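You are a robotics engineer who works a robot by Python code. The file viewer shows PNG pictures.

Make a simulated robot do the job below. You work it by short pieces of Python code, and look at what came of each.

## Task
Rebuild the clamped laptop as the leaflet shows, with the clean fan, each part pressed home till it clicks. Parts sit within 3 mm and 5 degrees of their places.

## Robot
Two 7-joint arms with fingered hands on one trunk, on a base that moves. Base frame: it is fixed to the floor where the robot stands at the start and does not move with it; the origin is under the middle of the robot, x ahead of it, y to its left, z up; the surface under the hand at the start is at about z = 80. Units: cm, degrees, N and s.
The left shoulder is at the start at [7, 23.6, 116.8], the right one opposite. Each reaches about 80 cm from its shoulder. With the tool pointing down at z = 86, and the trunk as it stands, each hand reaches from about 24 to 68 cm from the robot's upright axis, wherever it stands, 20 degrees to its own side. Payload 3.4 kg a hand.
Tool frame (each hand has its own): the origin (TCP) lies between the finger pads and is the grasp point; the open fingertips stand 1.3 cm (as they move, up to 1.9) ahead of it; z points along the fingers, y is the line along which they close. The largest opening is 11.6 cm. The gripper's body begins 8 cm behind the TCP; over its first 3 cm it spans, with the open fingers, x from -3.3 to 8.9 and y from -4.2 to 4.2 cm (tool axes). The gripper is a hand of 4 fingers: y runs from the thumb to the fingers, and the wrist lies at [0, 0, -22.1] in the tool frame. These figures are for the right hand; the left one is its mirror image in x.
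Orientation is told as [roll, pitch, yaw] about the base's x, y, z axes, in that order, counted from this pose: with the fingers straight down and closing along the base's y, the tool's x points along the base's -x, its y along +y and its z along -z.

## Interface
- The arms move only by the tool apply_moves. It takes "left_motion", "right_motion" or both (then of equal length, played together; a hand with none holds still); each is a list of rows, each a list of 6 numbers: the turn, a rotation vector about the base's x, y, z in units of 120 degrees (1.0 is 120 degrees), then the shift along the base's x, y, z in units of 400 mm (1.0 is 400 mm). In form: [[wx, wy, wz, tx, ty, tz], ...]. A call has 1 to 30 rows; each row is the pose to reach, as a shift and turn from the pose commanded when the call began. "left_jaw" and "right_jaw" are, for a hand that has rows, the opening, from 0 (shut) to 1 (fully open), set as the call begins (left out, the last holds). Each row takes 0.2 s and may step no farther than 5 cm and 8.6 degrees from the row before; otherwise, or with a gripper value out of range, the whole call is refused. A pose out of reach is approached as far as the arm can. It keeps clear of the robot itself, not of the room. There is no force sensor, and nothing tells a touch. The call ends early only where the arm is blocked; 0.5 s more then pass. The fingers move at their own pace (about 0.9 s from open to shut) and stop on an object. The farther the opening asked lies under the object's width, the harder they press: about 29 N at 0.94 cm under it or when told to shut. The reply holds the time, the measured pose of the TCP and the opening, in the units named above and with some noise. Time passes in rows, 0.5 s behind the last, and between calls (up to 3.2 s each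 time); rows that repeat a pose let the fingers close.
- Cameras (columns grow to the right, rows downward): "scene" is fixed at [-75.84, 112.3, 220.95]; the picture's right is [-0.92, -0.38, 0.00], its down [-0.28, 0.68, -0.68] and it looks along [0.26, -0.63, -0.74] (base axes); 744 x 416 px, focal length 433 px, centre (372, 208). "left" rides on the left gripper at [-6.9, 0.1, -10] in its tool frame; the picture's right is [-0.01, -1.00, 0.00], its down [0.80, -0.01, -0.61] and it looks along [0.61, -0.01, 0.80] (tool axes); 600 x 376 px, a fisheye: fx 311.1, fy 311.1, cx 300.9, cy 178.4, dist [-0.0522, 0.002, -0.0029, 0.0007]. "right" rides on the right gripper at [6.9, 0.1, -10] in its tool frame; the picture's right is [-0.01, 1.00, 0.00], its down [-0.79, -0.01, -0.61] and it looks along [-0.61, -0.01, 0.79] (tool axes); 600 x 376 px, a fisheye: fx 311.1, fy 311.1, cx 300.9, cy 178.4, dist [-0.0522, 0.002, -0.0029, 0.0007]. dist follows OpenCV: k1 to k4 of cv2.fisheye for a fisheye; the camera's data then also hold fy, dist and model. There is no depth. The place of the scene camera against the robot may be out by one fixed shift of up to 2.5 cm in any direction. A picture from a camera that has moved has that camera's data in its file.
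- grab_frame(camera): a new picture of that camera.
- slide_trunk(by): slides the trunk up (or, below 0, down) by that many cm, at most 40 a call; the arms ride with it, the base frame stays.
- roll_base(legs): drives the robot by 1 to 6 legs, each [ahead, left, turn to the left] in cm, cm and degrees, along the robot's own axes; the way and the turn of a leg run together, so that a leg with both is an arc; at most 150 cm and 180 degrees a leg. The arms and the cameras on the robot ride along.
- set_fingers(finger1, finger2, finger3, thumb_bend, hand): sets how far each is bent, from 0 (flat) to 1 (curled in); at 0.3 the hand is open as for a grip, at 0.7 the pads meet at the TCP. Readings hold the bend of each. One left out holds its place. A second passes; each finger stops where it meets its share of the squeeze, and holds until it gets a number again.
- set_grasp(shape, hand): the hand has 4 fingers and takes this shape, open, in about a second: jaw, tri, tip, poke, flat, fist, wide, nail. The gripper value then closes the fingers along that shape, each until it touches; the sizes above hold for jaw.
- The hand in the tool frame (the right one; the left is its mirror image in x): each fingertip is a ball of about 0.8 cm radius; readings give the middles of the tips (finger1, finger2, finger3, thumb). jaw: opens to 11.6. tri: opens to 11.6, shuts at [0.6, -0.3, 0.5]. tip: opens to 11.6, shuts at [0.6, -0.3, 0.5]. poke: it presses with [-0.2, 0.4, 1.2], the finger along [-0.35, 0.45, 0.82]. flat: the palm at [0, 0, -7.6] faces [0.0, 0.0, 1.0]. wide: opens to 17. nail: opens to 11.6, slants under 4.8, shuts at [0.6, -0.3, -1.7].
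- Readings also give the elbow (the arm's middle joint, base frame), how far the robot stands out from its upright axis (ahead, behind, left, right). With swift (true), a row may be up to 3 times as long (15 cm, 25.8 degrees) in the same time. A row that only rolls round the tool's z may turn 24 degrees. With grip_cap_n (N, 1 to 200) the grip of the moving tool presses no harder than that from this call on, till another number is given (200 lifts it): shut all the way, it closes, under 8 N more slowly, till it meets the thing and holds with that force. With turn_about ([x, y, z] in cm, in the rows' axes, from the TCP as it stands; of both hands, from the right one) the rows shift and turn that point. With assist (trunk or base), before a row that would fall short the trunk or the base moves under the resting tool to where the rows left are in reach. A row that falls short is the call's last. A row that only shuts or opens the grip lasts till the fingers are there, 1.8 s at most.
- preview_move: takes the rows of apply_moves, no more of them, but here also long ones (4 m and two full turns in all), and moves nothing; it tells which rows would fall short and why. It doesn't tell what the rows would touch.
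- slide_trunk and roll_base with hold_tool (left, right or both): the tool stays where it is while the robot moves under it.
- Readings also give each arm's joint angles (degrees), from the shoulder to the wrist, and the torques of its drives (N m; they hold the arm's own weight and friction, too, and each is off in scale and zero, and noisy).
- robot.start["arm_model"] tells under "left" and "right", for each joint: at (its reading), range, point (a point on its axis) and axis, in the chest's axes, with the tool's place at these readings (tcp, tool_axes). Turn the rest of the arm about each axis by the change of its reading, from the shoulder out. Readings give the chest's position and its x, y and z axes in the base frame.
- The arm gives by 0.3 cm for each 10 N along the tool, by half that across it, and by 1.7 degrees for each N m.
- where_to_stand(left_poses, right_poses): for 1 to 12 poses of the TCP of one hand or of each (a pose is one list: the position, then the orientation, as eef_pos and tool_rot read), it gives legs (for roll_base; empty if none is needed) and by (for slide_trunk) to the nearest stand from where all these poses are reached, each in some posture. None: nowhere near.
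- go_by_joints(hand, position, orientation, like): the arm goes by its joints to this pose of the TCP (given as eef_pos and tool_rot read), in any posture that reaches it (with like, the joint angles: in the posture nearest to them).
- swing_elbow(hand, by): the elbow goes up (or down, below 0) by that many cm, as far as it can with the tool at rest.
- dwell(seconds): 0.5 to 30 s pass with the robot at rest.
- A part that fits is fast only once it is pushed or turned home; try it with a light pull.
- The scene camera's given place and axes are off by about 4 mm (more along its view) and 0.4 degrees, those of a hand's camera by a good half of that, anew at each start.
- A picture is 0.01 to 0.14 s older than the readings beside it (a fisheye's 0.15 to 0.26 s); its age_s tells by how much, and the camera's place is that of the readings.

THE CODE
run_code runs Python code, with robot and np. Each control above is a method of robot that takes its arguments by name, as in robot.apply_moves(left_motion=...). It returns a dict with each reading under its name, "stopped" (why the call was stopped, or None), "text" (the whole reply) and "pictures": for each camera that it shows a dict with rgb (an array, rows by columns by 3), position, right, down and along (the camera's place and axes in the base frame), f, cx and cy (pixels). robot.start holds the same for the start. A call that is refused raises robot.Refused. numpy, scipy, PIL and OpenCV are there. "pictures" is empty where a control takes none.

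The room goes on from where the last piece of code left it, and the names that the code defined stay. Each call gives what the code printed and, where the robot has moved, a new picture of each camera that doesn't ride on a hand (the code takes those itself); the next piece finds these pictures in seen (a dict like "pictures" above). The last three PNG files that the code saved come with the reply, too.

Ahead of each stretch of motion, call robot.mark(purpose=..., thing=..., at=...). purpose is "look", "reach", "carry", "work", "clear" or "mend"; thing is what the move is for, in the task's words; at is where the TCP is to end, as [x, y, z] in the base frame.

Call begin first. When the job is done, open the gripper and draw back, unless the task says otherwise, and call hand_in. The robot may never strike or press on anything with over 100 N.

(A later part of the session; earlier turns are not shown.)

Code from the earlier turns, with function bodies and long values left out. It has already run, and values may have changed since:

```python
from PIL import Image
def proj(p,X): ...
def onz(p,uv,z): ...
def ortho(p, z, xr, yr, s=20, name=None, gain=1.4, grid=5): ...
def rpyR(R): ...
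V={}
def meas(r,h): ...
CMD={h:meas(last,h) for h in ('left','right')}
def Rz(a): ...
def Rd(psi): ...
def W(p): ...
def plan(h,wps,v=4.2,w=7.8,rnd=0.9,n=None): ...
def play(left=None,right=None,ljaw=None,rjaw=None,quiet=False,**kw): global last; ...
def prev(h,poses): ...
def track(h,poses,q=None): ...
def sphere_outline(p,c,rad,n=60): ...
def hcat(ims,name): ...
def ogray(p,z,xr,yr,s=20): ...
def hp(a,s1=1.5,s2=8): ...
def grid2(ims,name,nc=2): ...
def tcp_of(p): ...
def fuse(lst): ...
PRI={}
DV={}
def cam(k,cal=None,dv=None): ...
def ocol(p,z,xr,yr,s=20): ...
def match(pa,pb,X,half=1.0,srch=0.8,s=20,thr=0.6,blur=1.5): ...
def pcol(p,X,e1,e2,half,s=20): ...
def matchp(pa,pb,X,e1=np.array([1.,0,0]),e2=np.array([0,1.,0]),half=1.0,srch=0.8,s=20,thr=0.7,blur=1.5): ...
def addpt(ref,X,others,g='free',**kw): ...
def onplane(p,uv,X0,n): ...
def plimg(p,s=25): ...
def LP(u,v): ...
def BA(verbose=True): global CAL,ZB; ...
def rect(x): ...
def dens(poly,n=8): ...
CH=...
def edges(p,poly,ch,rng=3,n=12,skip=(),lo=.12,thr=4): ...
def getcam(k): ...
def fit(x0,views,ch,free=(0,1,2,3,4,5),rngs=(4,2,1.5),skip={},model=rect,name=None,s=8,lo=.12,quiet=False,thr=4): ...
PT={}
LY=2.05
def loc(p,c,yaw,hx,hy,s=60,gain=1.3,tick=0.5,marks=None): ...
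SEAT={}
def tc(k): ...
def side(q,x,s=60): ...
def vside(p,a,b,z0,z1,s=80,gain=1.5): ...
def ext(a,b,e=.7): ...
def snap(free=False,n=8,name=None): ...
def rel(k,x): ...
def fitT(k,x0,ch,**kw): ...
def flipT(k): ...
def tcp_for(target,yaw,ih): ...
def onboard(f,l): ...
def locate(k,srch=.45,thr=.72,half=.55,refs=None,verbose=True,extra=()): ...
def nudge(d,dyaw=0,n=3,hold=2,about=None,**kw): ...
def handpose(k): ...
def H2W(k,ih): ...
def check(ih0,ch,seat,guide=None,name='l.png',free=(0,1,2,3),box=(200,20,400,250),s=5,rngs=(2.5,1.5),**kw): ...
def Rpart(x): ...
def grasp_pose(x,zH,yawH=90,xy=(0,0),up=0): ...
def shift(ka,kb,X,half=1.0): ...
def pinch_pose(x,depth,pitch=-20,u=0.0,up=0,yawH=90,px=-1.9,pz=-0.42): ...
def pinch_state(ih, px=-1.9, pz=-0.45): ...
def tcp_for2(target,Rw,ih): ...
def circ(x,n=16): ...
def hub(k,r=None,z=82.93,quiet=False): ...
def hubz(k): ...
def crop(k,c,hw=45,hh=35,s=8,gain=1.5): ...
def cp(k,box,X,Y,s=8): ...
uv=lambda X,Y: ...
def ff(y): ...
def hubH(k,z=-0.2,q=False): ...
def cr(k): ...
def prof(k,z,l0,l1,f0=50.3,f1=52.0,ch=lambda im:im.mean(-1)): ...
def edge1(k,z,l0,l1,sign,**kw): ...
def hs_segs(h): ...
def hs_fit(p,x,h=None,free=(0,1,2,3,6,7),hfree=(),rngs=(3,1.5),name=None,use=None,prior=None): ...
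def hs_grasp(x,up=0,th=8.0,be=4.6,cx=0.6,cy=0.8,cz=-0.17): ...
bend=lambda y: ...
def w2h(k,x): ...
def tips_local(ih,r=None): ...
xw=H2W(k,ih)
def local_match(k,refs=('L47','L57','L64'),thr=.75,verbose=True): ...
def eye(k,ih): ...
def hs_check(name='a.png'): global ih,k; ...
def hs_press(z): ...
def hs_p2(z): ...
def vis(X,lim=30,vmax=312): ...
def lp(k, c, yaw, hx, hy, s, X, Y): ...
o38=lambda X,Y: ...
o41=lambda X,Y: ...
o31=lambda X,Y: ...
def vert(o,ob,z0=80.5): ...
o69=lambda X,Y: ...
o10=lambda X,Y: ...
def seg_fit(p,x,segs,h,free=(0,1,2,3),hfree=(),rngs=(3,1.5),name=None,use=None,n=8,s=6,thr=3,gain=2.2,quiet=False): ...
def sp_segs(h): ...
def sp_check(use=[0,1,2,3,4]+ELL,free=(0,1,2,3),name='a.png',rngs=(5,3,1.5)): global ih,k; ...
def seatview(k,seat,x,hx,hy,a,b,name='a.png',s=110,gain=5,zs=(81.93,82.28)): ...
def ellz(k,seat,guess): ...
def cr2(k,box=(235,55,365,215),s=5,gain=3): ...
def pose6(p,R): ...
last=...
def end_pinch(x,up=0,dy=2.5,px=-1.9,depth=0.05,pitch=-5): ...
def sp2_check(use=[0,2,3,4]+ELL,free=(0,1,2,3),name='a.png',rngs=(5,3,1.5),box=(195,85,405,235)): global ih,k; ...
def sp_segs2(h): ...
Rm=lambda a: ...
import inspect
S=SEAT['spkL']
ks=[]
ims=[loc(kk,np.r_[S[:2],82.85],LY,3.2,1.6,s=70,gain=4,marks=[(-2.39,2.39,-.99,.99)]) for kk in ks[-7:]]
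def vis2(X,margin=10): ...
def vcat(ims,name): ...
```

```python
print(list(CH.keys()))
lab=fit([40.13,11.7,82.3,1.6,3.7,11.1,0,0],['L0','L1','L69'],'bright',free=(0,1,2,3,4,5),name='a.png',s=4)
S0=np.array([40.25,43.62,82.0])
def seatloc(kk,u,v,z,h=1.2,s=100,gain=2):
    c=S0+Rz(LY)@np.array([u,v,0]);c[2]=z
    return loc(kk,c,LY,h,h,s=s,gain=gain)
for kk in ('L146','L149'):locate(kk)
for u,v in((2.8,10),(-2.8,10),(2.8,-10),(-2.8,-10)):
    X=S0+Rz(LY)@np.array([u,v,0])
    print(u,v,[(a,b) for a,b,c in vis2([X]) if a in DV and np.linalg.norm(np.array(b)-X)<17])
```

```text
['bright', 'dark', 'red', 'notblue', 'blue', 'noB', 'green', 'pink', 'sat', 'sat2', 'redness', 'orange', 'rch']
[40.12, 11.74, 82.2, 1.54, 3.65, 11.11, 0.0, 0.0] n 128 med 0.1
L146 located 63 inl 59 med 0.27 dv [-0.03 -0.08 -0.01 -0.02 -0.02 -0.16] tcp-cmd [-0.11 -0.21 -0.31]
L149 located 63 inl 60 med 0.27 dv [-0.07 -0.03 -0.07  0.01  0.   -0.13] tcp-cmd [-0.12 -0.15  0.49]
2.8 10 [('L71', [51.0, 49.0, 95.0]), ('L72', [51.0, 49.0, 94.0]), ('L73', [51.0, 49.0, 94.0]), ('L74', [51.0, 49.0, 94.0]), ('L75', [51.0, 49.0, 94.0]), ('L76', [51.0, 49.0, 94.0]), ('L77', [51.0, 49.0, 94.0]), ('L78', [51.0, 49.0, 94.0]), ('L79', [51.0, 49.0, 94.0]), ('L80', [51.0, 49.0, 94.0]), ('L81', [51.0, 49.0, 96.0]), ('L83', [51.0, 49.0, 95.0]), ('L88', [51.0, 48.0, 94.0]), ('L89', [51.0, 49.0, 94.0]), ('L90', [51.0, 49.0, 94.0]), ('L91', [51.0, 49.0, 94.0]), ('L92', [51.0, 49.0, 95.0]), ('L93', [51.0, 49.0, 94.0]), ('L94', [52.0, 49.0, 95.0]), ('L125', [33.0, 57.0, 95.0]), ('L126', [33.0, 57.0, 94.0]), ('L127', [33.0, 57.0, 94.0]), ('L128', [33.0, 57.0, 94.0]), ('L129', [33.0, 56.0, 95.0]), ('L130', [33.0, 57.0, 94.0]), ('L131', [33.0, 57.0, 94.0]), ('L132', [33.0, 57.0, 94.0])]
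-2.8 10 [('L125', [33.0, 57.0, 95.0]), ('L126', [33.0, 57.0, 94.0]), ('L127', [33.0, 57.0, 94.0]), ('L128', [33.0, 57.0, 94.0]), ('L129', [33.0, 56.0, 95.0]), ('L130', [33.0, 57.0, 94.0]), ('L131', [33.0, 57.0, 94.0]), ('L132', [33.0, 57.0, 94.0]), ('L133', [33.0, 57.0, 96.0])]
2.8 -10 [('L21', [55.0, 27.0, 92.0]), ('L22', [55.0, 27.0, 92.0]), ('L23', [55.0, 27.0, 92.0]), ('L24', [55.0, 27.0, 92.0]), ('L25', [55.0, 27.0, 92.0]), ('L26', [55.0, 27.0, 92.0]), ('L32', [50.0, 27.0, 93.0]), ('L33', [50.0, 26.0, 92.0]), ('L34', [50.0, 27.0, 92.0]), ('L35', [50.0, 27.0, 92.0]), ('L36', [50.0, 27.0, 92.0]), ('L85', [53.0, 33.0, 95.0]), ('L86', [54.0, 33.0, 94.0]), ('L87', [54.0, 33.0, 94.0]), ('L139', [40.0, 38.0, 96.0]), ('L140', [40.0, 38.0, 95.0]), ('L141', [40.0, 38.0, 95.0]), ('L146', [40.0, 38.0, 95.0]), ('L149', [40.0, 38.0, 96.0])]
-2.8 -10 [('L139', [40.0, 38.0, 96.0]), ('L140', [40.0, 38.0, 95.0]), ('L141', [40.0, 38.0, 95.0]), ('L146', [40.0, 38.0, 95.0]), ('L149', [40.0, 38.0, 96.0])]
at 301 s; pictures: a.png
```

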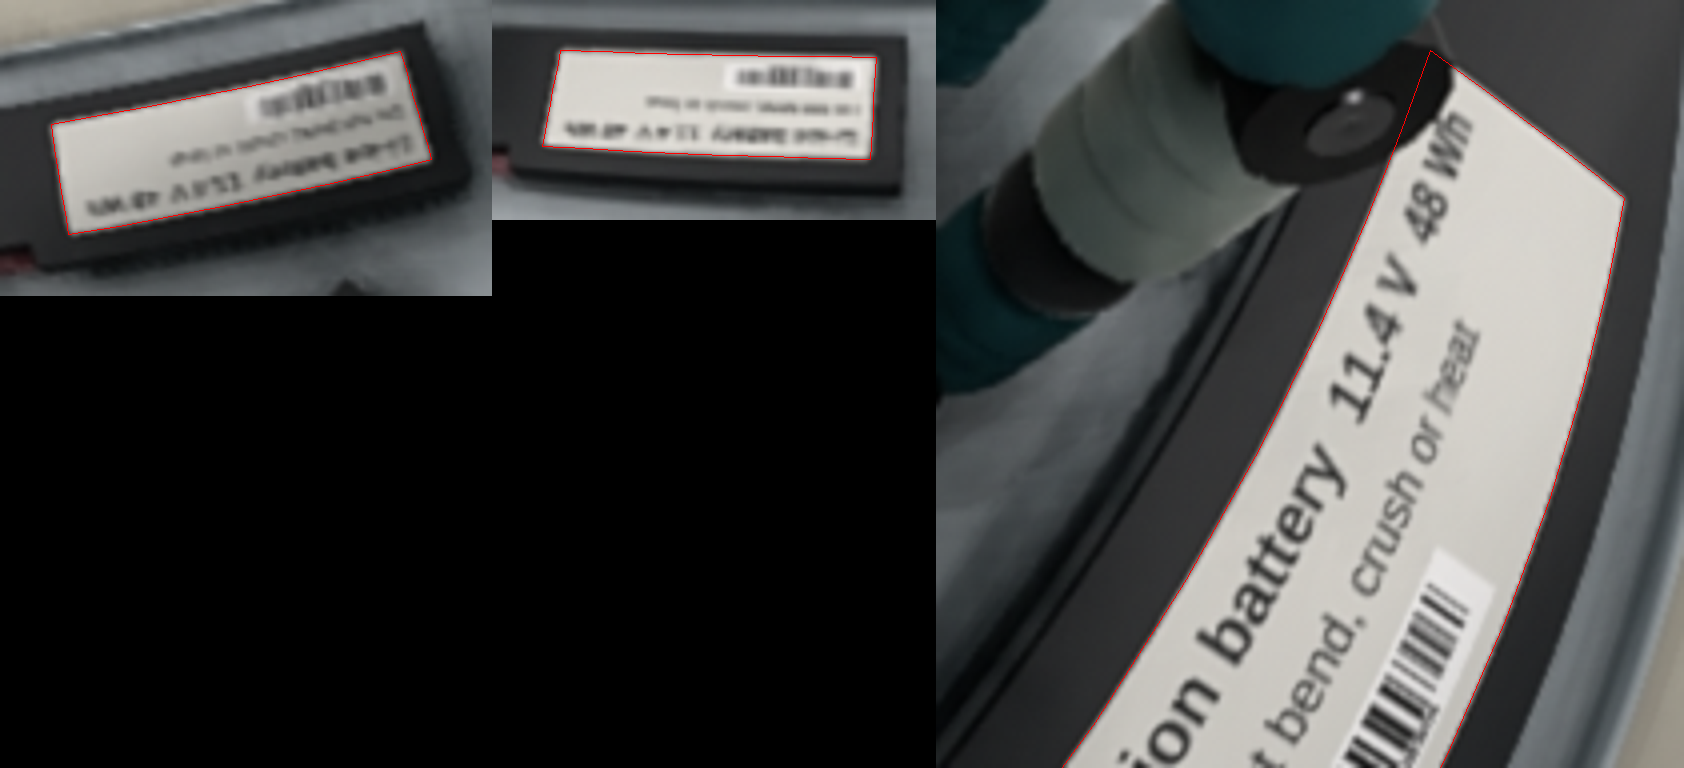

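```python
z=82.3
r1=hcat([seatloc(kk,u,v,z,h=1,s=130,gain=1.8) for kk,u,v in (('L81',3,10),('L93',3,10),('L128',3,10),('L149',3,-10),('L87',3,-10))],'a.png')
r2=hcat([seatloc(kk,u,v,z,h=1,s=130,gain=1.8) for kk,u,v in (('L128',-3,10),('L133',-3,10),('L125',-3,10),('L149',-3,-10),('L146',-3,-10))],'a.png')
z=81.93
r3=hcat([seatloc(kk,u,v,z,h=1,s=130,gain=1.8) for kk,u,v in (('L81',3,10),('L93',3,10),('L128',3,10),('L149',3,-10),('L87',3,-10))],'a.png')
r4=hcat([seatloc(kk,u,v,z,h=1,s=130,gain=1.8) for kk,u,v in (('L128',-3,10),('L133',-3,10),('L125',-3,10),('L149',-3,-10),('L146',-3,-10))],'a.png')
vcat([r1,r2,r3,r4],'a.png')
```

```text
at 301 s; pictures: a.png
```

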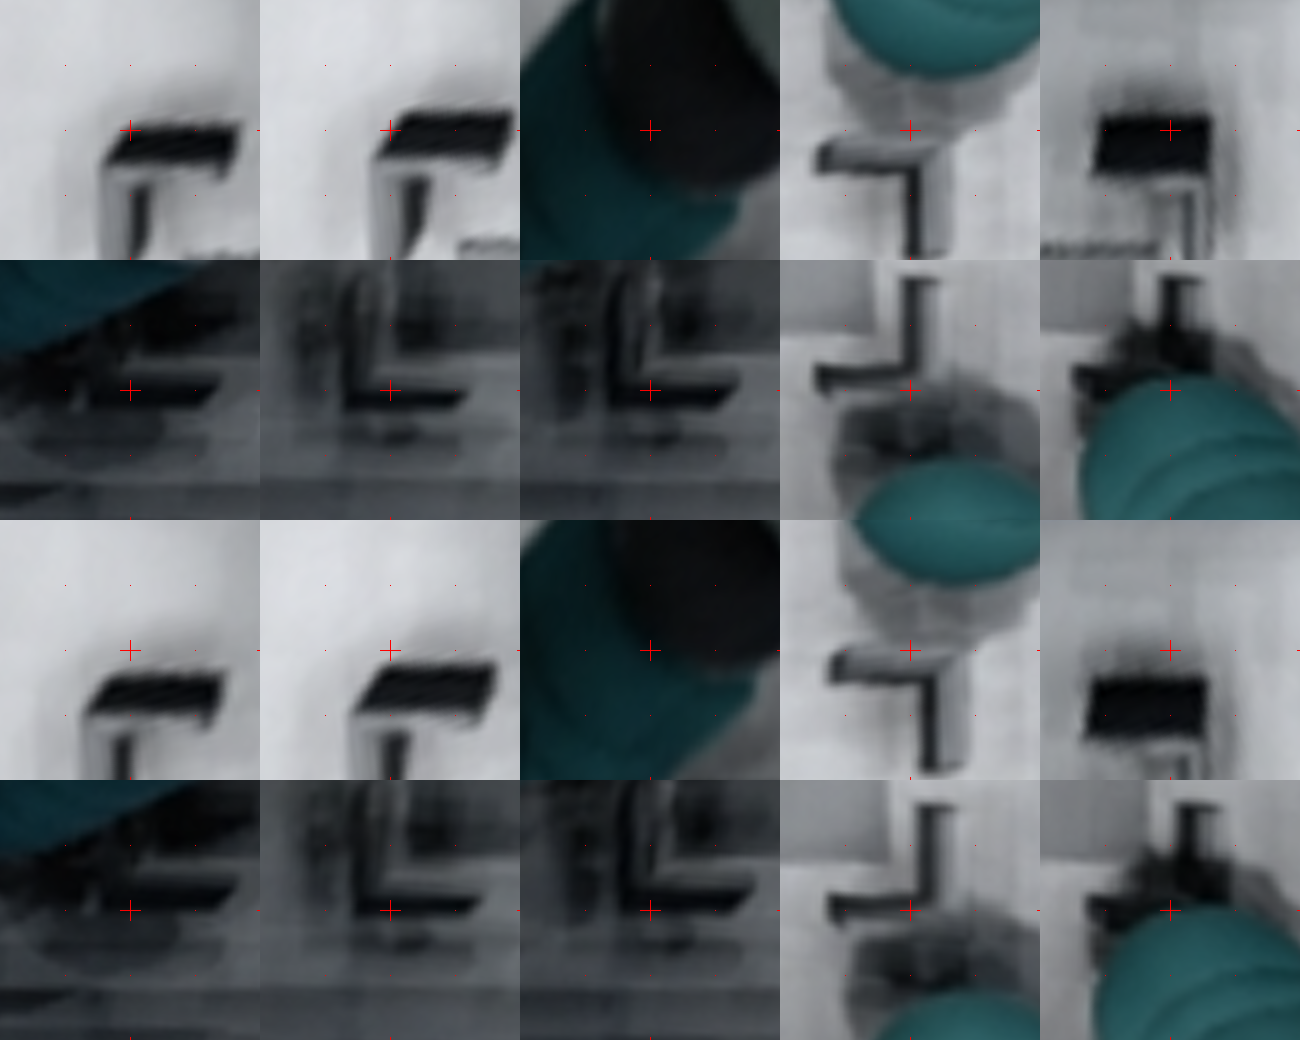

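```python
SEAT['bat']=np.array([40.16,43.58,81.93])
PT['bat']=np.array([40.33,8.3,82.2,1.55,5.4,20.0,0,0])
p,R=CMD['left']
hv=np.array([40.33,8.3,86.3])
P=plan('left',[(p+[0,0,3.0],R,1.5),([40.6,25,90],Rd(150)),([40.4,13,90],Rd(225)),(hv,Rd(271.55))],w=8.2)
print(len(P),track('left',P));prev('left',P[:30])
```

```text
26 (array([ 65.1,  80.8, -84.8, 140.6,  72.5, -80.9,  62.3]), np.float64(0.0))
every row is in reach
left fingertips at the last pose, as now bent (base frame): [[40.1, 16.5, 85.7], [39.0, 20.2, 85.7], [34.3, 18.8, 85.7], [35.3, 15.2, 85.7]]
at 301 s; pictures: scene
```

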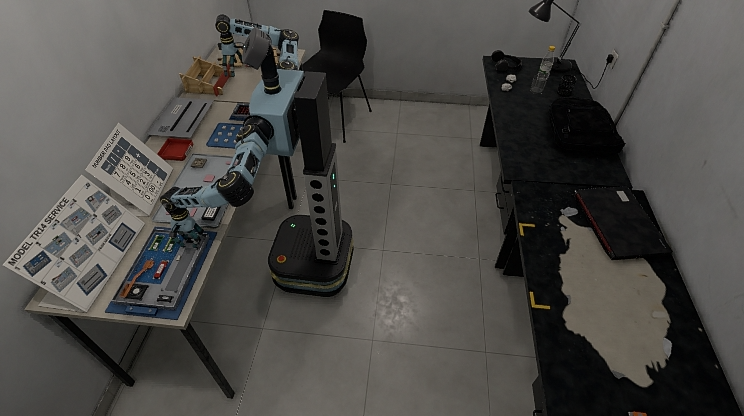

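```python
robot.mark(purpose="reach",thing="battery",at=W([40.33,8.3,82.45]))
play(left=P+[P[-1]],ljaw=.5,grip_cap_n=20)
k=snap(name='a.png')
```

```text
t 307.0 stopped None | posT [40.47  8.25 86.41] rpyT [  0.    0.2 -88.2] w 5.72
  q [67.1, 80.6, -87.0, 141.0, 72.1, -80.8, 63.3] tq [7.38, 1.84, 3.16, 2.51, 0.03, -0.05, 0.0] tips [[-1.89, 3.73, 0.47], [1.88, 3.66, 0.41], [1.88, -3.72, 0.5], [-1.91, -3.64, 0.53]]
  err [ 0.14 -0.05  0.11] [0.2 0.  0.2]
L152 tcp [40.4   8.13 86.41] [  0.1   0.2 -88.2] -cmd [ 0.07 -0.17  0.11]
at 307 s; pictures: scene, a.png
```

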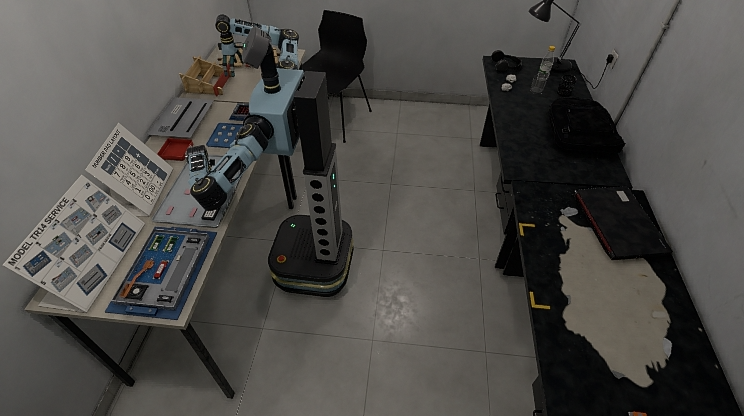

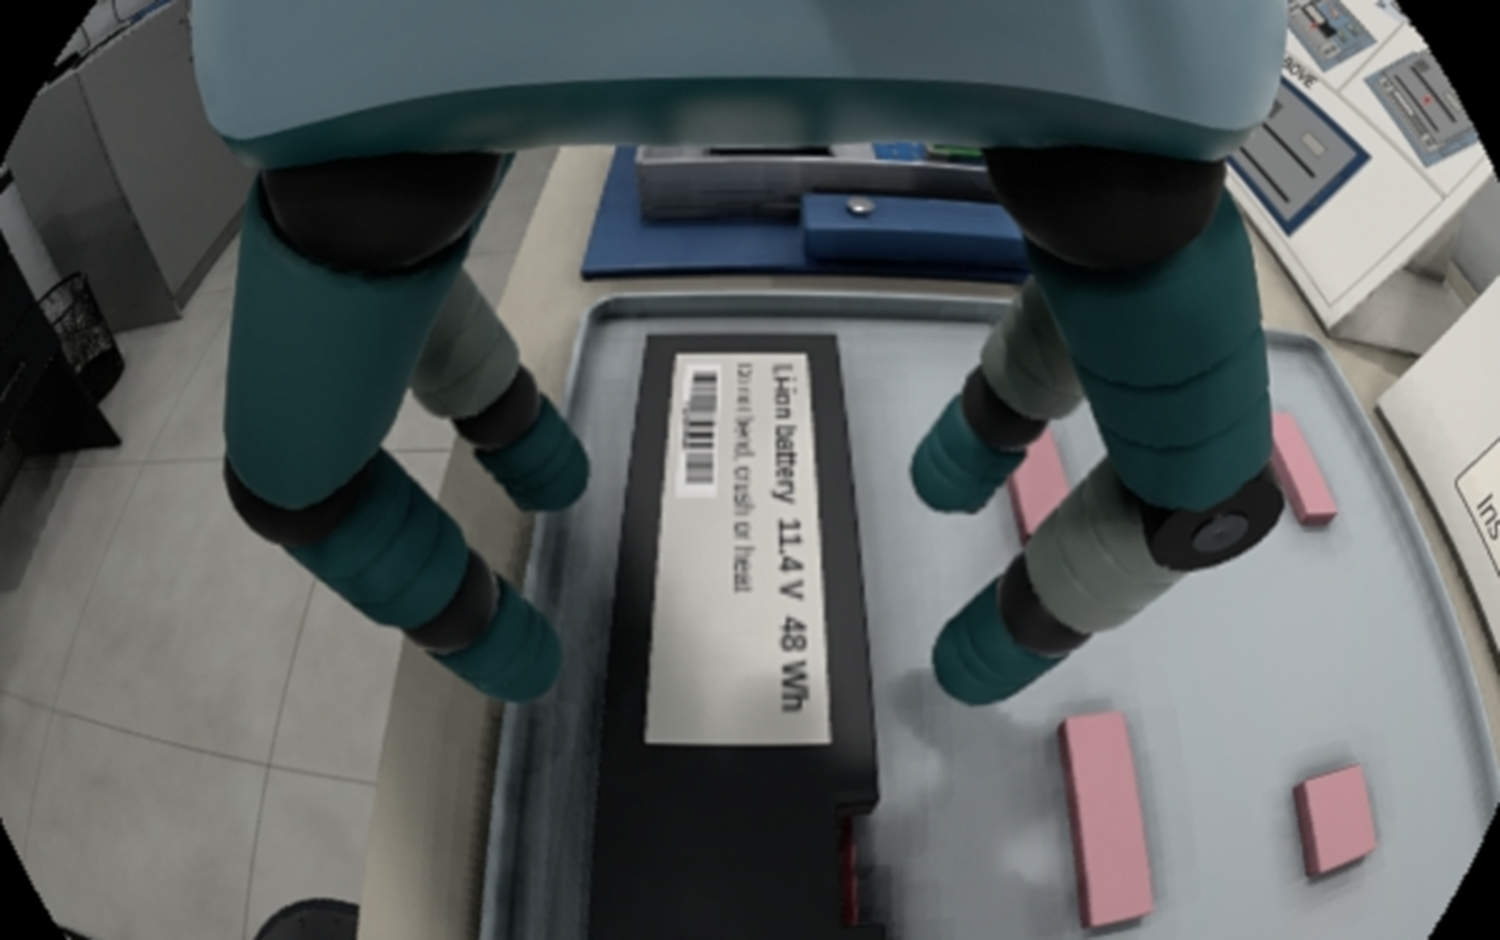

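```python
lab=fit(lab,['L0','L1','L69',k],'bright',free=(0,1,2,3,4,5))
lab1=fit(lab,['L69',k],'bright',free=(0,1,2,3,4,5))
def bat_segs(h):
    a,b=h['a'],h['b'];u0,u1,v0,v1=h['u0'],h['u1'],h['v0'],h['v1'];C=[0,3,0]
    return [([u0,v0+.3,0],[u0,v1-.3,0],C,'bright'),([u1,v0+.3,0],[u1,v1-.3,0],C,'bright'),([u0+.3,v0,0],[u1-.3,v0,0],C,'bright'),([u0+.3,v1,0],[u1-.3,v1,0],C,'bright'),
            ([-a,3,0],[-a,b-.3,0],C,'dark'),([a,3,0],[a,b-.3,0],C,'dark'),([-a+.3,b,0],[a-.3,b,0],C,'dark'),([-a,-6,0],[-a,-3,0],C,'dark'),([a,-3,0],[a,3,0],C,'dark'),([-a,-3,0],[-a,3,0],C,'dark')]
BT=dict(a=2.7,b=10.0,u0=-1.95,u1=1.7,v0=-2.1,v1=9.0)
x=PT['bat'].copy();x[2]=lab1[2]
x,BT=seg_fit(cam(k),x,bat_segs,BT,free=(0,1,3),hfree=('a','u0','u1','v0','v1'),rngs=(5,3,1.5),name='a.png',s=4)
def bp(k,u,zH=None,xH=None):
    p=flipT(k);d=onz(p,u,0)-p['position'] if False else None
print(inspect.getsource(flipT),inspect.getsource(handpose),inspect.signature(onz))
```

```text
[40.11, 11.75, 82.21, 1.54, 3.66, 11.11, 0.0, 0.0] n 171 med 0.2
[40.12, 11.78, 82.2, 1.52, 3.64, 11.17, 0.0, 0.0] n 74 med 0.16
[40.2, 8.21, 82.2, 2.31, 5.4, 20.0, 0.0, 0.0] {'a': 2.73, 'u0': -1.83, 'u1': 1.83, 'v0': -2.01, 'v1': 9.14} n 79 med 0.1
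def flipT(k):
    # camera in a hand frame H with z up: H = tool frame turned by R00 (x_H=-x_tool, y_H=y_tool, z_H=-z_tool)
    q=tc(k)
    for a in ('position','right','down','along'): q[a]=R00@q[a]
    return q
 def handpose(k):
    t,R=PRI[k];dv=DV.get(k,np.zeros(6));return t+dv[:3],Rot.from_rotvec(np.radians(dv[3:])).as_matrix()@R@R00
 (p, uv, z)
at 307 s; pictures: a.png
```

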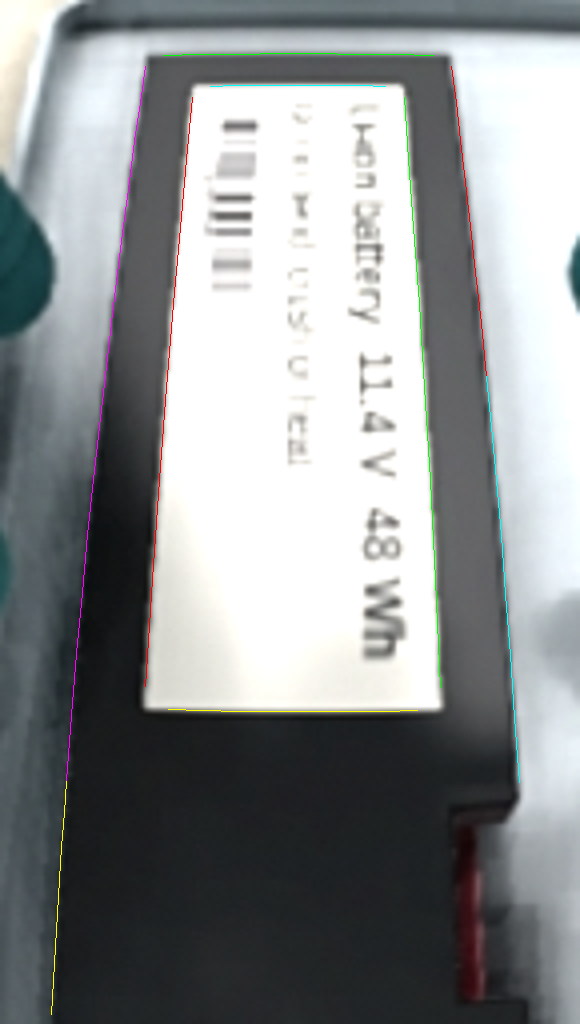

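```python
for kk in ('L0','L1','L69','L96','L101','L121',k):
    try:
        print(kk,end=' ');fit(lab,[kk],'bright',free=(0,1,3),rngs=(3,1.5))
    except Exception as e:print(e)
p=cam(k)
print(np.round(PRI[k][0],2),np.round(rpyR(PRI[k][1]),2), np.round(rpyR(tcp_of(V[k])[1]),2), np.round(rpyR(meas(last,'left')[1]),2))
# far wall of the laptop / clamp as a yaw reference
ortho(p,82.2,(35,46),(0,20),s=50,name='a.png',grid=1)
```

```text
L0 [40.13, 11.74, 82.21, 1.52, 3.66, 11.11, 0.0, 0.0] n 48 med 0.1
L1 [40.1, 11.73, 82.21, 1.43, 3.66, 11.11, 0.0, 0.0] n 48 med 0.1
L69 [40.12, 11.76, 82.21, 1.63, 3.66, 11.11, 0.0, 0.0] n 32 med 0.12
L96 [40.07, 11.93, 82.21, 1.9, 3.66, 11.11, 0.0, 0.0] n 26 med 0.08
L101 [40.04, 11.73, 82.21, 1.69, 3.66, 11.11, 0.0, 0.0] n 48 med 0.1
L121 [39.92, 11.9, 82.21, 1.55, 3.66, 11.11, 0.0, 0.0] n 48 med 0.12
L152 [40.05, 11.75, 82.21, 2.26, 3.66, 11.11, 0.0, 0.0] n 48 med 0.18
[40.4   8.13 86.41] [ 8.000e-02  1.900e-01 -8.824e+01] [  0.12   0.18 -88.27] [  0.    0.2 -88.2]
at 307 s; pictures: a.png
```

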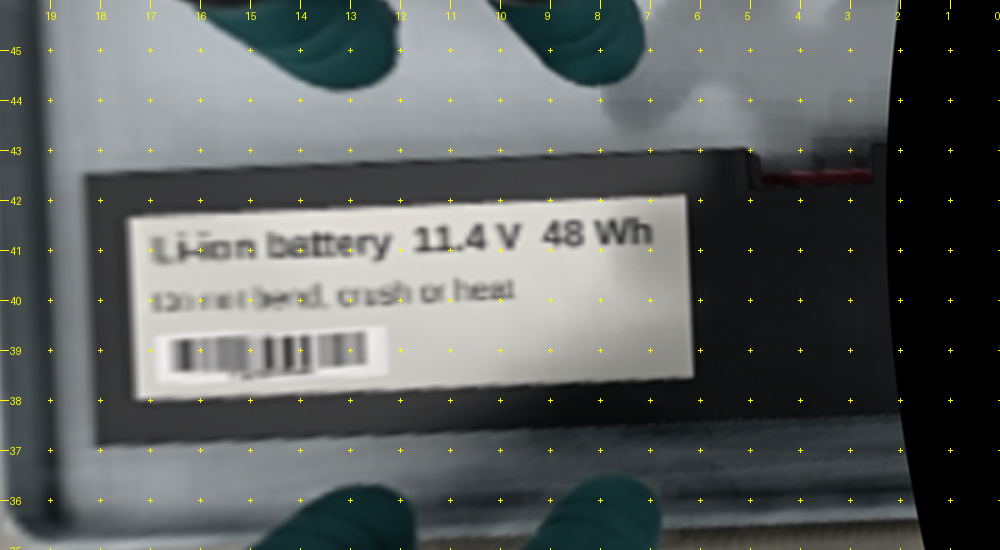

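```python
PT['bat']=x.copy()
pg,Rg=grasp_pose(x,-0.22,yawH=90)
print(pg,rpyR(Rg))
off=PRI[k][0]-CMD['left'][0]
Rg=Rz(-.2)@Rg
pg=pg-off*[.7,.7,.7]
play(left=plan('left',[(pg,Rg,1.6)],n=4)+[(pg,Rg)],ljaw=.57)
k=snap(name='a.png')
ih=w2h(k,x)
ih,_=seg_fit(flipT(k),ih,bat_segs,BT,free=(0,1,2,3),use=[0,1,2,3,4,5,6,7],rngs=(4,2,1.5),name='b.png',s=4)
print(np.round(H2W(k,ih),2).tolist(),tips_local(ih))
```

```text
[40.19503427  8.21215964 82.4211972 ] [  0.           0.         -87.69451715]
t 308.3 stopped None | posT [40.12  8.28 82.36] rpyT [ -0.2  -0.3 -87.9] w 6.64
  q [61.8, 78.9, -90.4, 137.8, 65.2, -75.5, 63.9] tq [7.3, 2.63, 3.1, 3.33, -0.02, 0.01, -0.02] tips [[-1.9, 4.1, 0.55], [1.91, 4.1, 0.35], [1.82, -4.1, 0.48], [-1.84, -4.11, 0.49]]
  err [-0.03 -0.05  0.02] [-0.3  0.2 -0. ]
L153 tcp [40.07  8.17 82.33] [ -0.2  -0.2 -88. ] -cmd [-0.08 -0.16 -0.01]
[0.02, 0.17, -0.27, 89.51, 5.4, 20.0, 0.18, -0.16] {} n 58 med 0.11
[40.24, 8.15, 82.06, 1.54, 5.4, 20.0, -0.0, -0.0] [[ 3.95 -1.84 -0.29]
 [ 3.91  1.97 -0.1 ]
 [-4.29  1.81 -0.2 ]
 [-4.26 -1.85 -0.2 ]]
at 308 s; pictures: scene, a.png, b.png
```

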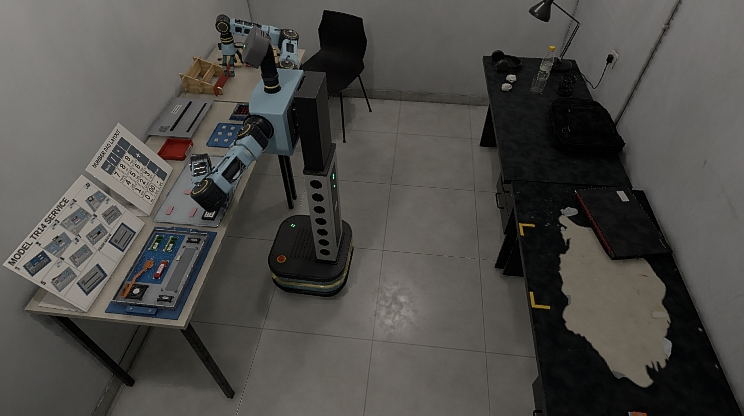

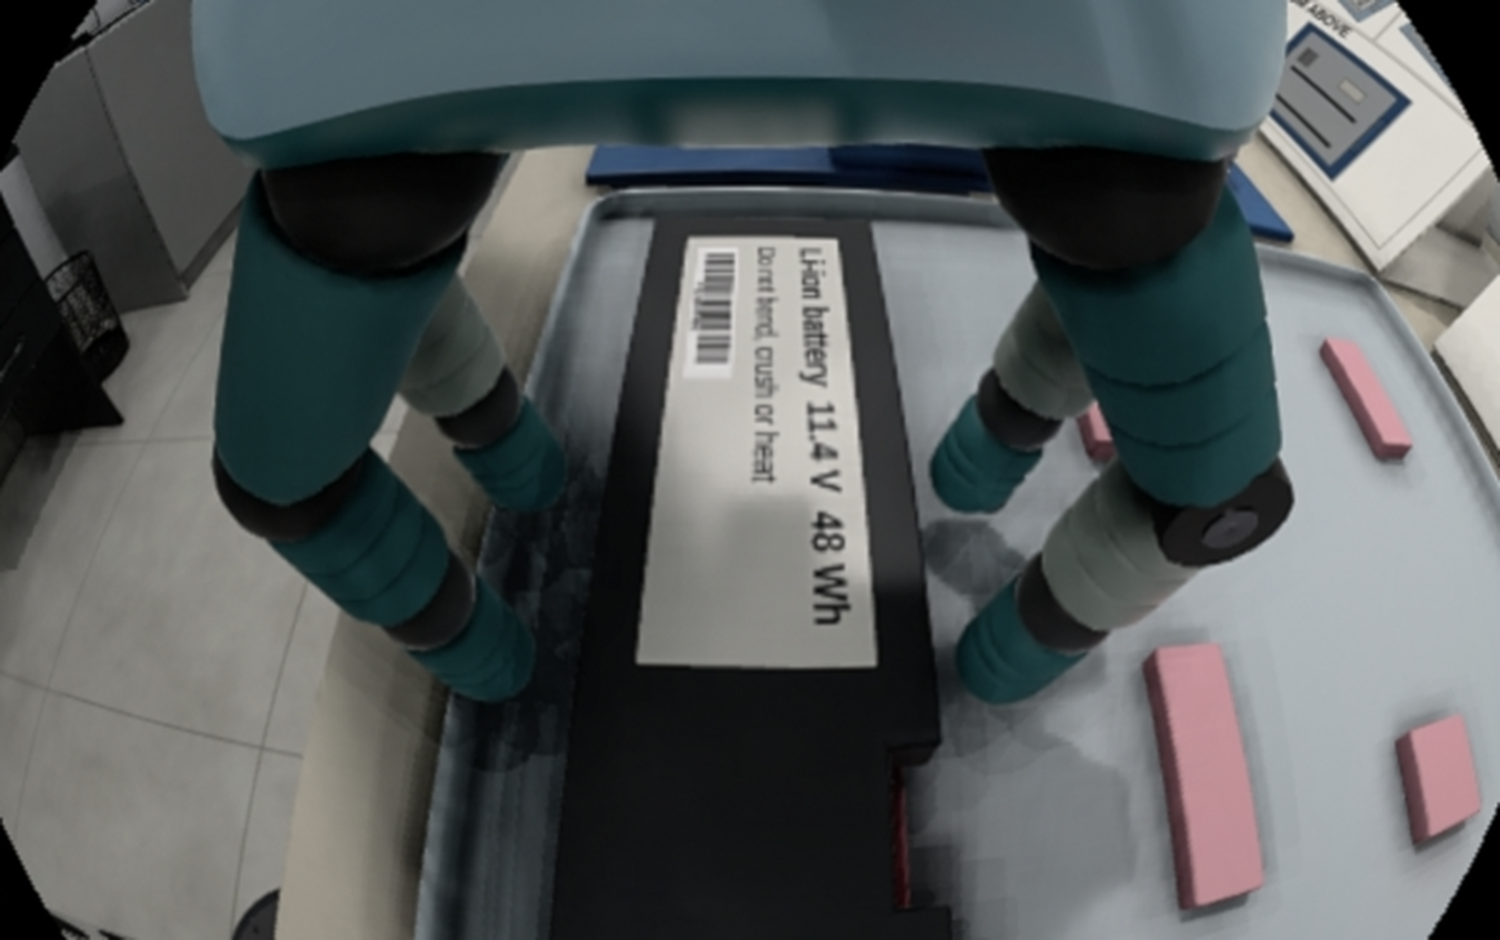

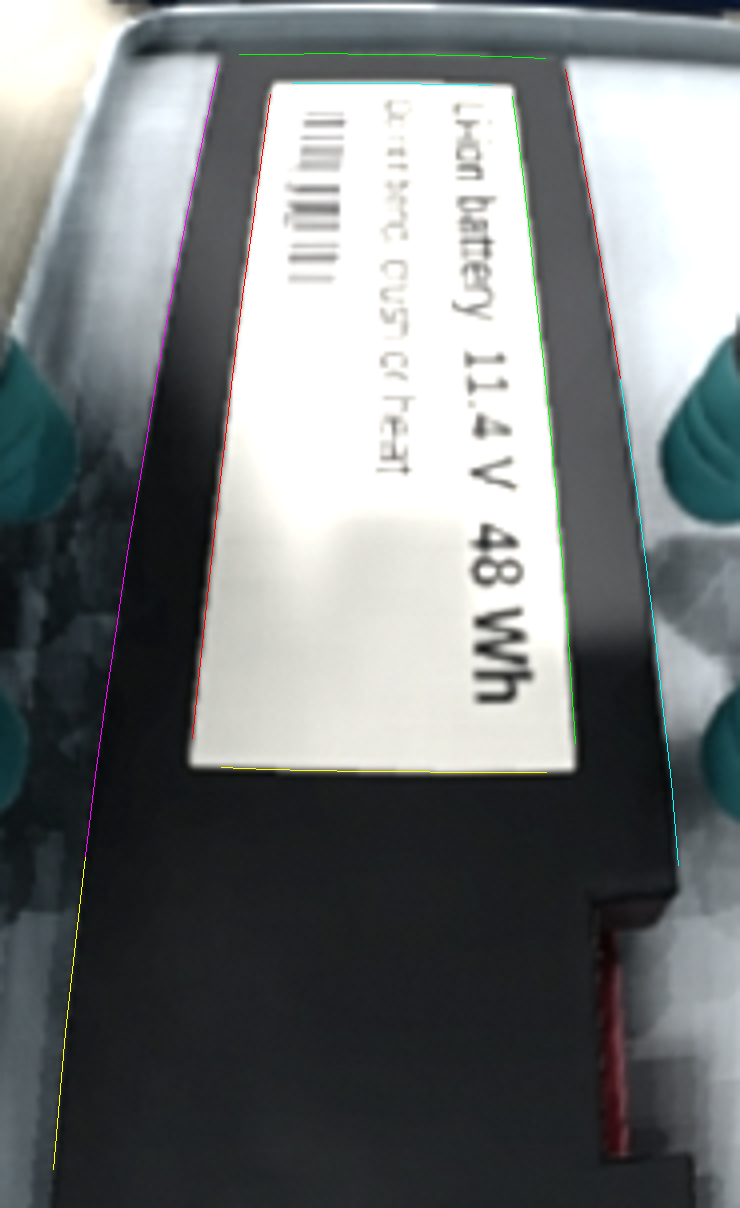

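```python
p,R=CMD['left']
nudge([0.08,0,-.03],n=1,hold=2,ljaw=.33,grip_cap_n=14)
k=snap()
ih,_=seg_fit(flipT(k),ih,bat_segs,BT,free=(0,1,2,3,6),use=[0,1,2,3,4,5,6,7],rngs=(4,2,1.5))
print(np.round(H2W(k,ih),2).tolist(),tips_local(ih).tolist())
robot.mark(purpose="carry",thing="battery",at=W([40.16,43.58,83.4]))
p,R=CMD['left']
play(left=plan('left',[(p+[0,0,2.2],R,1.0)],n=4)+[(p+[0,0,2.2],R)])
k=snap(name='a.png')
ih,_=seg_fit(flipT(k),ih,bat_segs,BT,free=(0,1,2,3,6),use=[0,1,2,3,4,5,6,7],rngs=(4,2,1.5),name='b.png',s=4)
print(np.round(H2W(k,ih),2).tolist(),tips_local(ih).tolist())
```

```text
t 309.5 stopped None | posT [40.2   8.24 82.17] rpyT [ -0.1  -0.2 -87.9] w 5.01
  q [61.8, 78.6, -90.4, 137.6, 65.1, -75.5, 64.1] tq [8.15, 3.07, 2.8, 2.87, 0.05, 0.12, 0.01] tips [[-1.88, 3.29, 0.54], [1.9, 3.28, 0.45], [2.0, -3.34, 0.57], [-1.91, -3.33, 0.41]]
  err [-0.03 -0.09 -0.14] [-0.2  0.1 -0. ]
L154 tcp [40.16  8.2  82.25] [ -0.1  -0.2 -87.9] -cmd [-0.06 -0.13 -0.06]
[-0.04, -0.02, -0.07, 89.91, 5.4, 20.0, 0.18, -0.16] {} n 56 med 0.1
[40.14, 8.23, 82.19, 1.99, 5.4, 20.0, 0.02, -0.03] [[3.31, -1.91, -0.48], [3.29, 1.87, -0.4], [-3.33, 1.96, -0.5], [-3.31, -1.95, -0.33]]
t 310.9 stopped None | posT [40.03  8.11 84.46] rpyT [ -0.1  -0.3 -87.9] w 5.01
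  q [63.8, 80.0, -88.0, 139.9, 68.7, -78.2, 63.8] tq [8.86, 2.92, 3.57, 2.89, 0.15, -0.08, -0.02] tips [[-1.88, 3.29, 0.54], [1.9, 3.28, 0.45], [2.0, -3.34, 0.57], [-1.91, -3.33, 0.41]]
  err [-0.2  -0.22 -0.05] [-0.3  0.1 -0. ]
L155 tcp [40.07  8.13 84.5 ] [ -0.1  -0.3 -87.9] -cmd [-0.15 -0.2  -0.01]
[-0.04, -0.01, -0.08, 89.89, 5.4, 20.0, -0.26, -0.16] {} n 61 med 0.11
[40.06, 8.17, 84.43, 1.95, 5.4, 20.0, -0.55, -0.07] [[3.3, -1.91, -0.48], [3.29, 1.87, -0.37], [-3.33, 1.96, -0.48], [-3.32, -1.95, -0.33]]
at 311 s; pictures: scene, a.png, b.png
```

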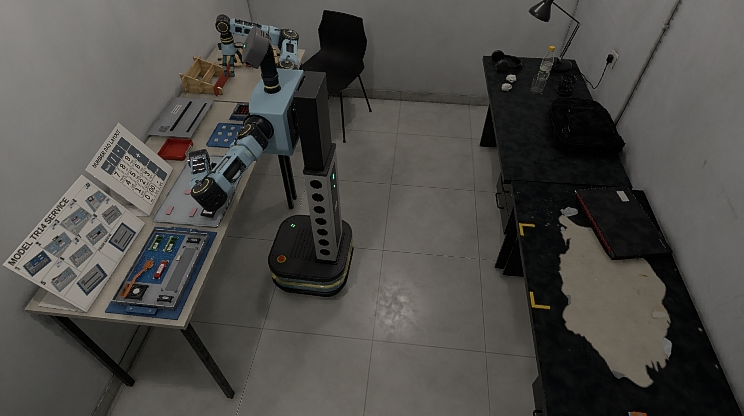

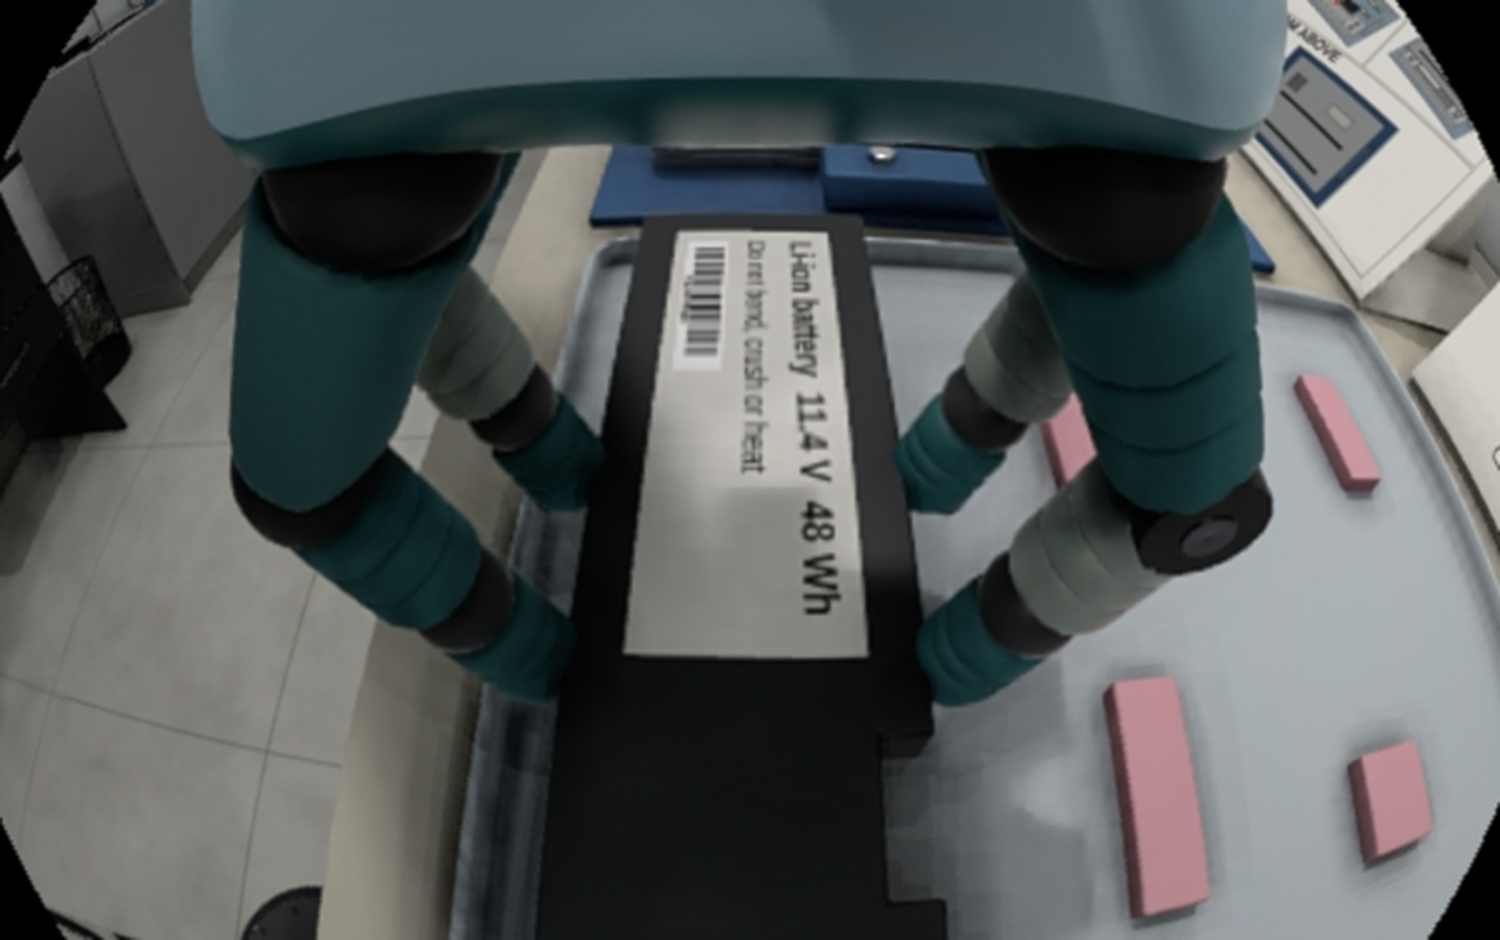

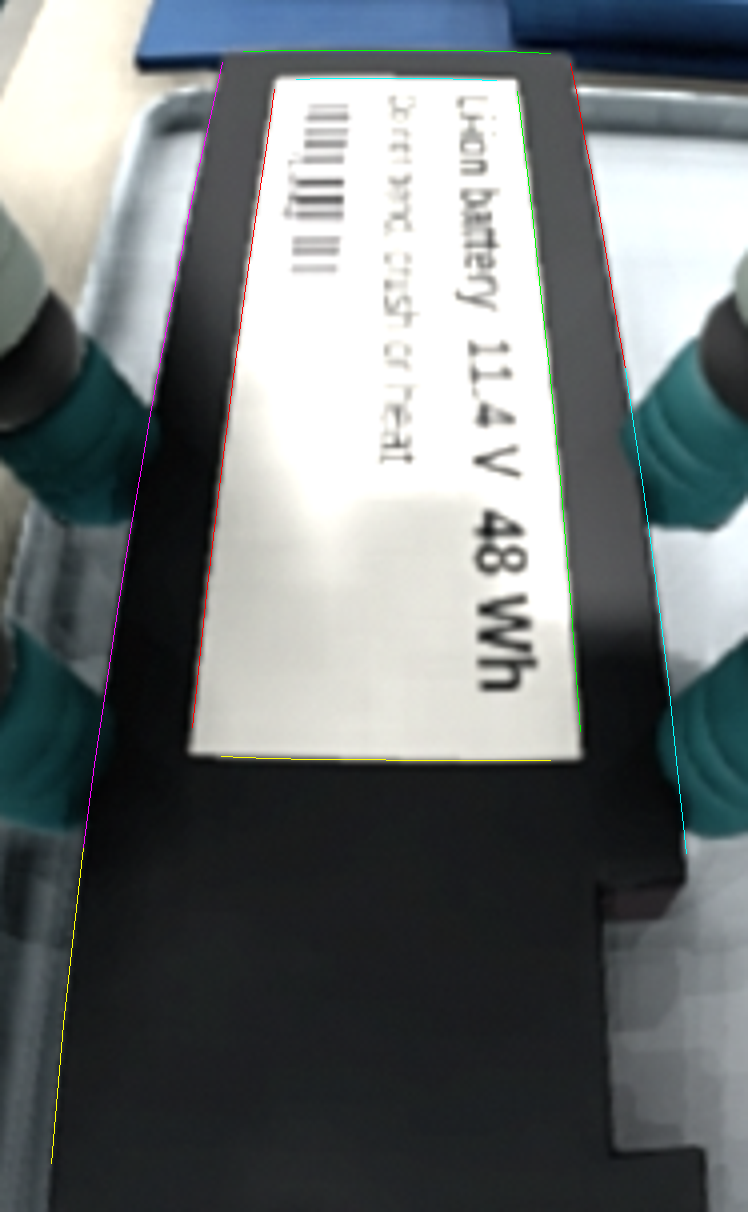

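```python
S=SEAT['bat']
pt,Rt=tcp_for([S[0],S[1],84.75],LY,ih)
p,R=CMD['left']
P=plan('left',[(p+[0,3,2.3],R,2.5),(pt+[0,-3,2.0],Rt,4.0),(pt,Rt,1.5)])
print(len(P),track('left',P))
play(left=P+[P[-1]]*2)
def bat_check(name='a.png',loc_=True):
    global k,ih,xw
    k=snap(name=name)
    if loc_: locate(k)
    ih,_=seg_fit(flipT(k),ih,bat_segs,BT,free=(0,1,2,3,6),use=[0,1,2,3,4,5,6,7],rngs=(3,2,1.5))
    xw=H2W(k,ih);d=Rz(LY).T@np.r_[xw[:2]-SEAT['bat'][:2],0]
    print('world',np.round(xw,2).tolist(),'off',np.round(d[:2],2),'dyaw',round(xw[3]-LY,2))
bat_check()
```

```text
14 (array([ 67.2, 102.8, -90.2,  89.7,  95.2, -67.8, -12.3]), np.float64(0.0))
t 314.1 stopped None | posT [40.19 43.46 84.93] rpyT [ -0.4   0.1 -87.8] w 4.98
  q [67.9, 103.3, -90.9, 90.7, 94.8, -67.8, -11.8] tq [5.05, 5.13, 4.61, -0.27, -0.06, 0.04, 0.0] tips [[-1.88, 3.29, 0.54], [1.9, 3.28, 0.45], [2.0, -3.34, 0.57], [-1.91, -3.33, 0.41]]
  err [ 0.01 -0.08  0.1 ] [-0.2  0.2  0. ]
L156 tcp [40.15 43.44 84.9 ] [ -0.4   0.2 -87.9] -cmd [-0.02 -0.1   0.08]
L156 located 72 inl 70 med 0.24 dv [-0.07  0.06  0.01 -0.1   0.17 -0.07] tcp-cmd [-0.09 -0.04  0.09]
[-0.05, -0.0, -0.1, 89.93, 5.4, 20.0, -0.16, -0.16] {} n 56 med 0.11
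world [40.08, 43.55, 84.82, 1.93, 5.4, 20.0, -0.07, 0.45] off [-0.08 -0.03] dyaw -0.12
at 314 s; pictures: scene, a.png
```

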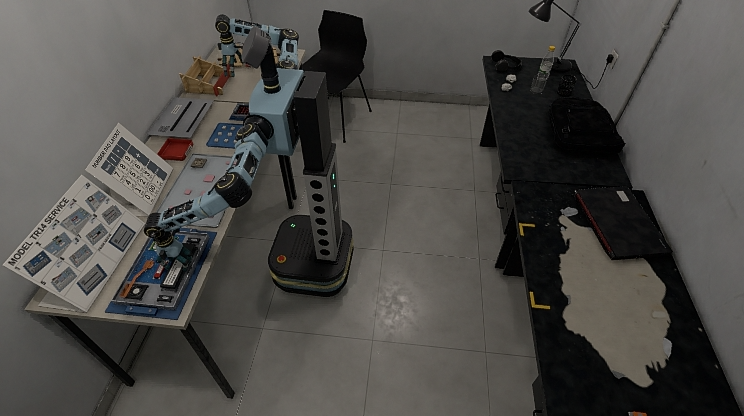

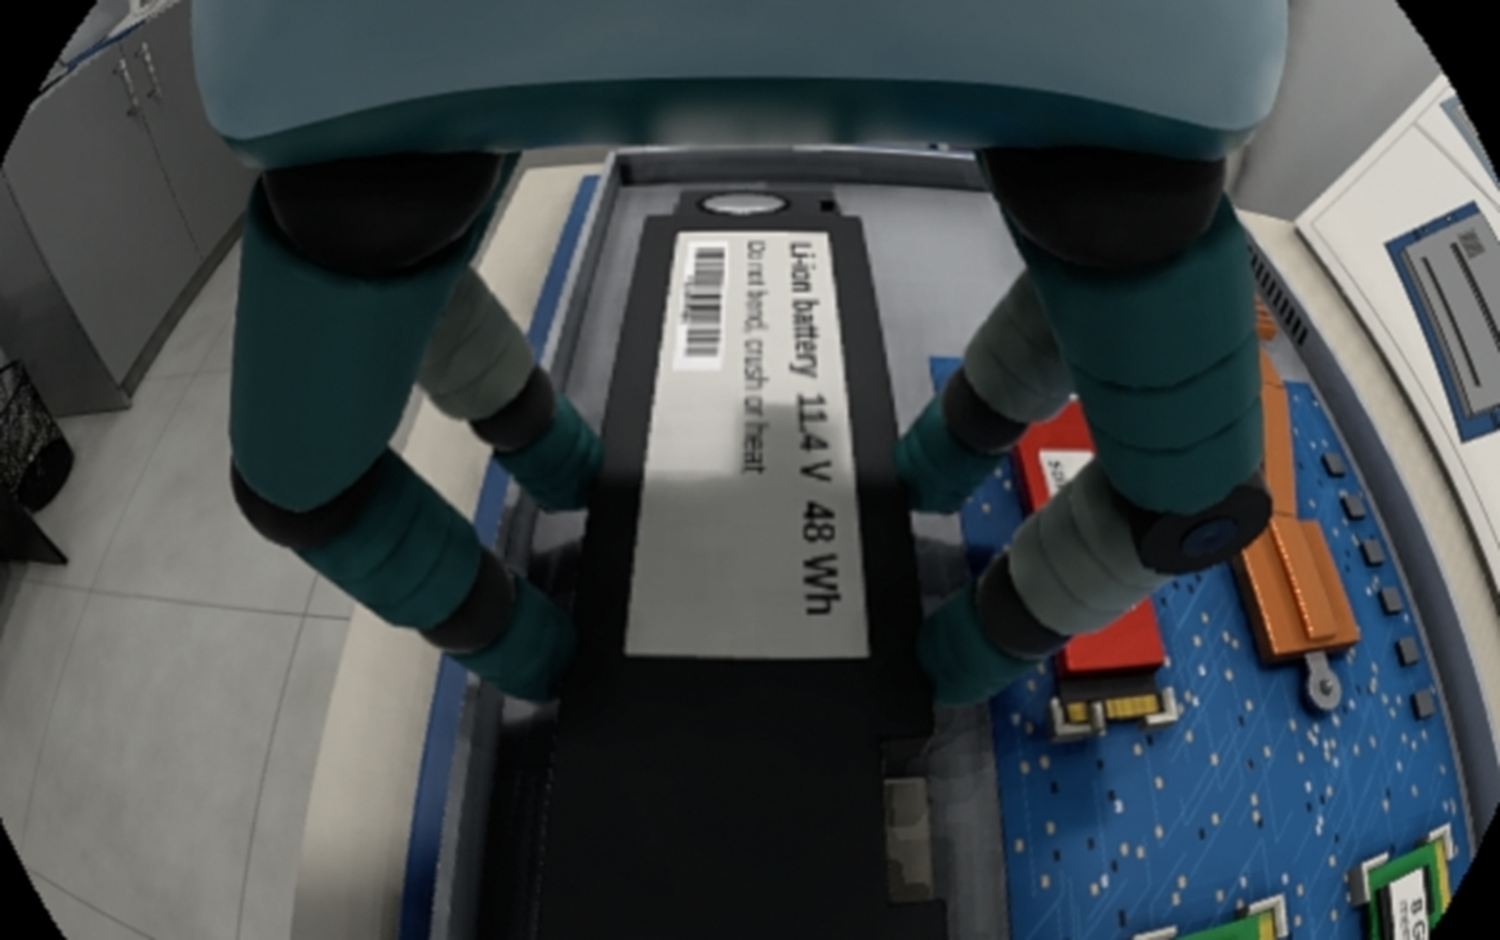

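```python
nudge([0.06,0.03,-1.05],dyaw=.08,n=4,hold=2)
bat_check()
```

```text
t 315.5 stopped None | posT [40.25 43.39 83.78] rpyT [ -0.4   0.1 -87.8] w 4.98
  q [67.1, 102.3, -92.0, 89.8, 94.9, -65.9, -11.8] tq [4.83, 5.31, 4.34, -0.49, 0.04, 0.02, -0.02] tips [[-1.88, 3.29, 0.54], [1.9, 3.28, 0.45], [2.0, -3.34, 0.57], [-1.91, -3.33, 0.41]]
  err [ 0.02 -0.18  0.  ] [-0.2  0.2 -0. ]
L157 tcp [40.22 43.37 83.7 ] [ -0.4   0.2 -87.9] -cmd [-0.01 -0.2  -0.08]
L157 located 66 inl 65 med 0.23 dv [-0.    0.11  0.11 -0.1   0.15 -0.08] tcp-cmd [-0.02 -0.09  0.03]
[-0.05, -0.0, -0.1, 89.95, 5.4, 20.0, -0.14, -0.16] {} n 52 med 0.1
world [40.21, 43.53, 83.71, 1.94, 5.4, 20.0, -0.05, 0.4] off [ 0.05 -0.05] dyaw -0.11
at 315 s; pictures: scene, a.png
```

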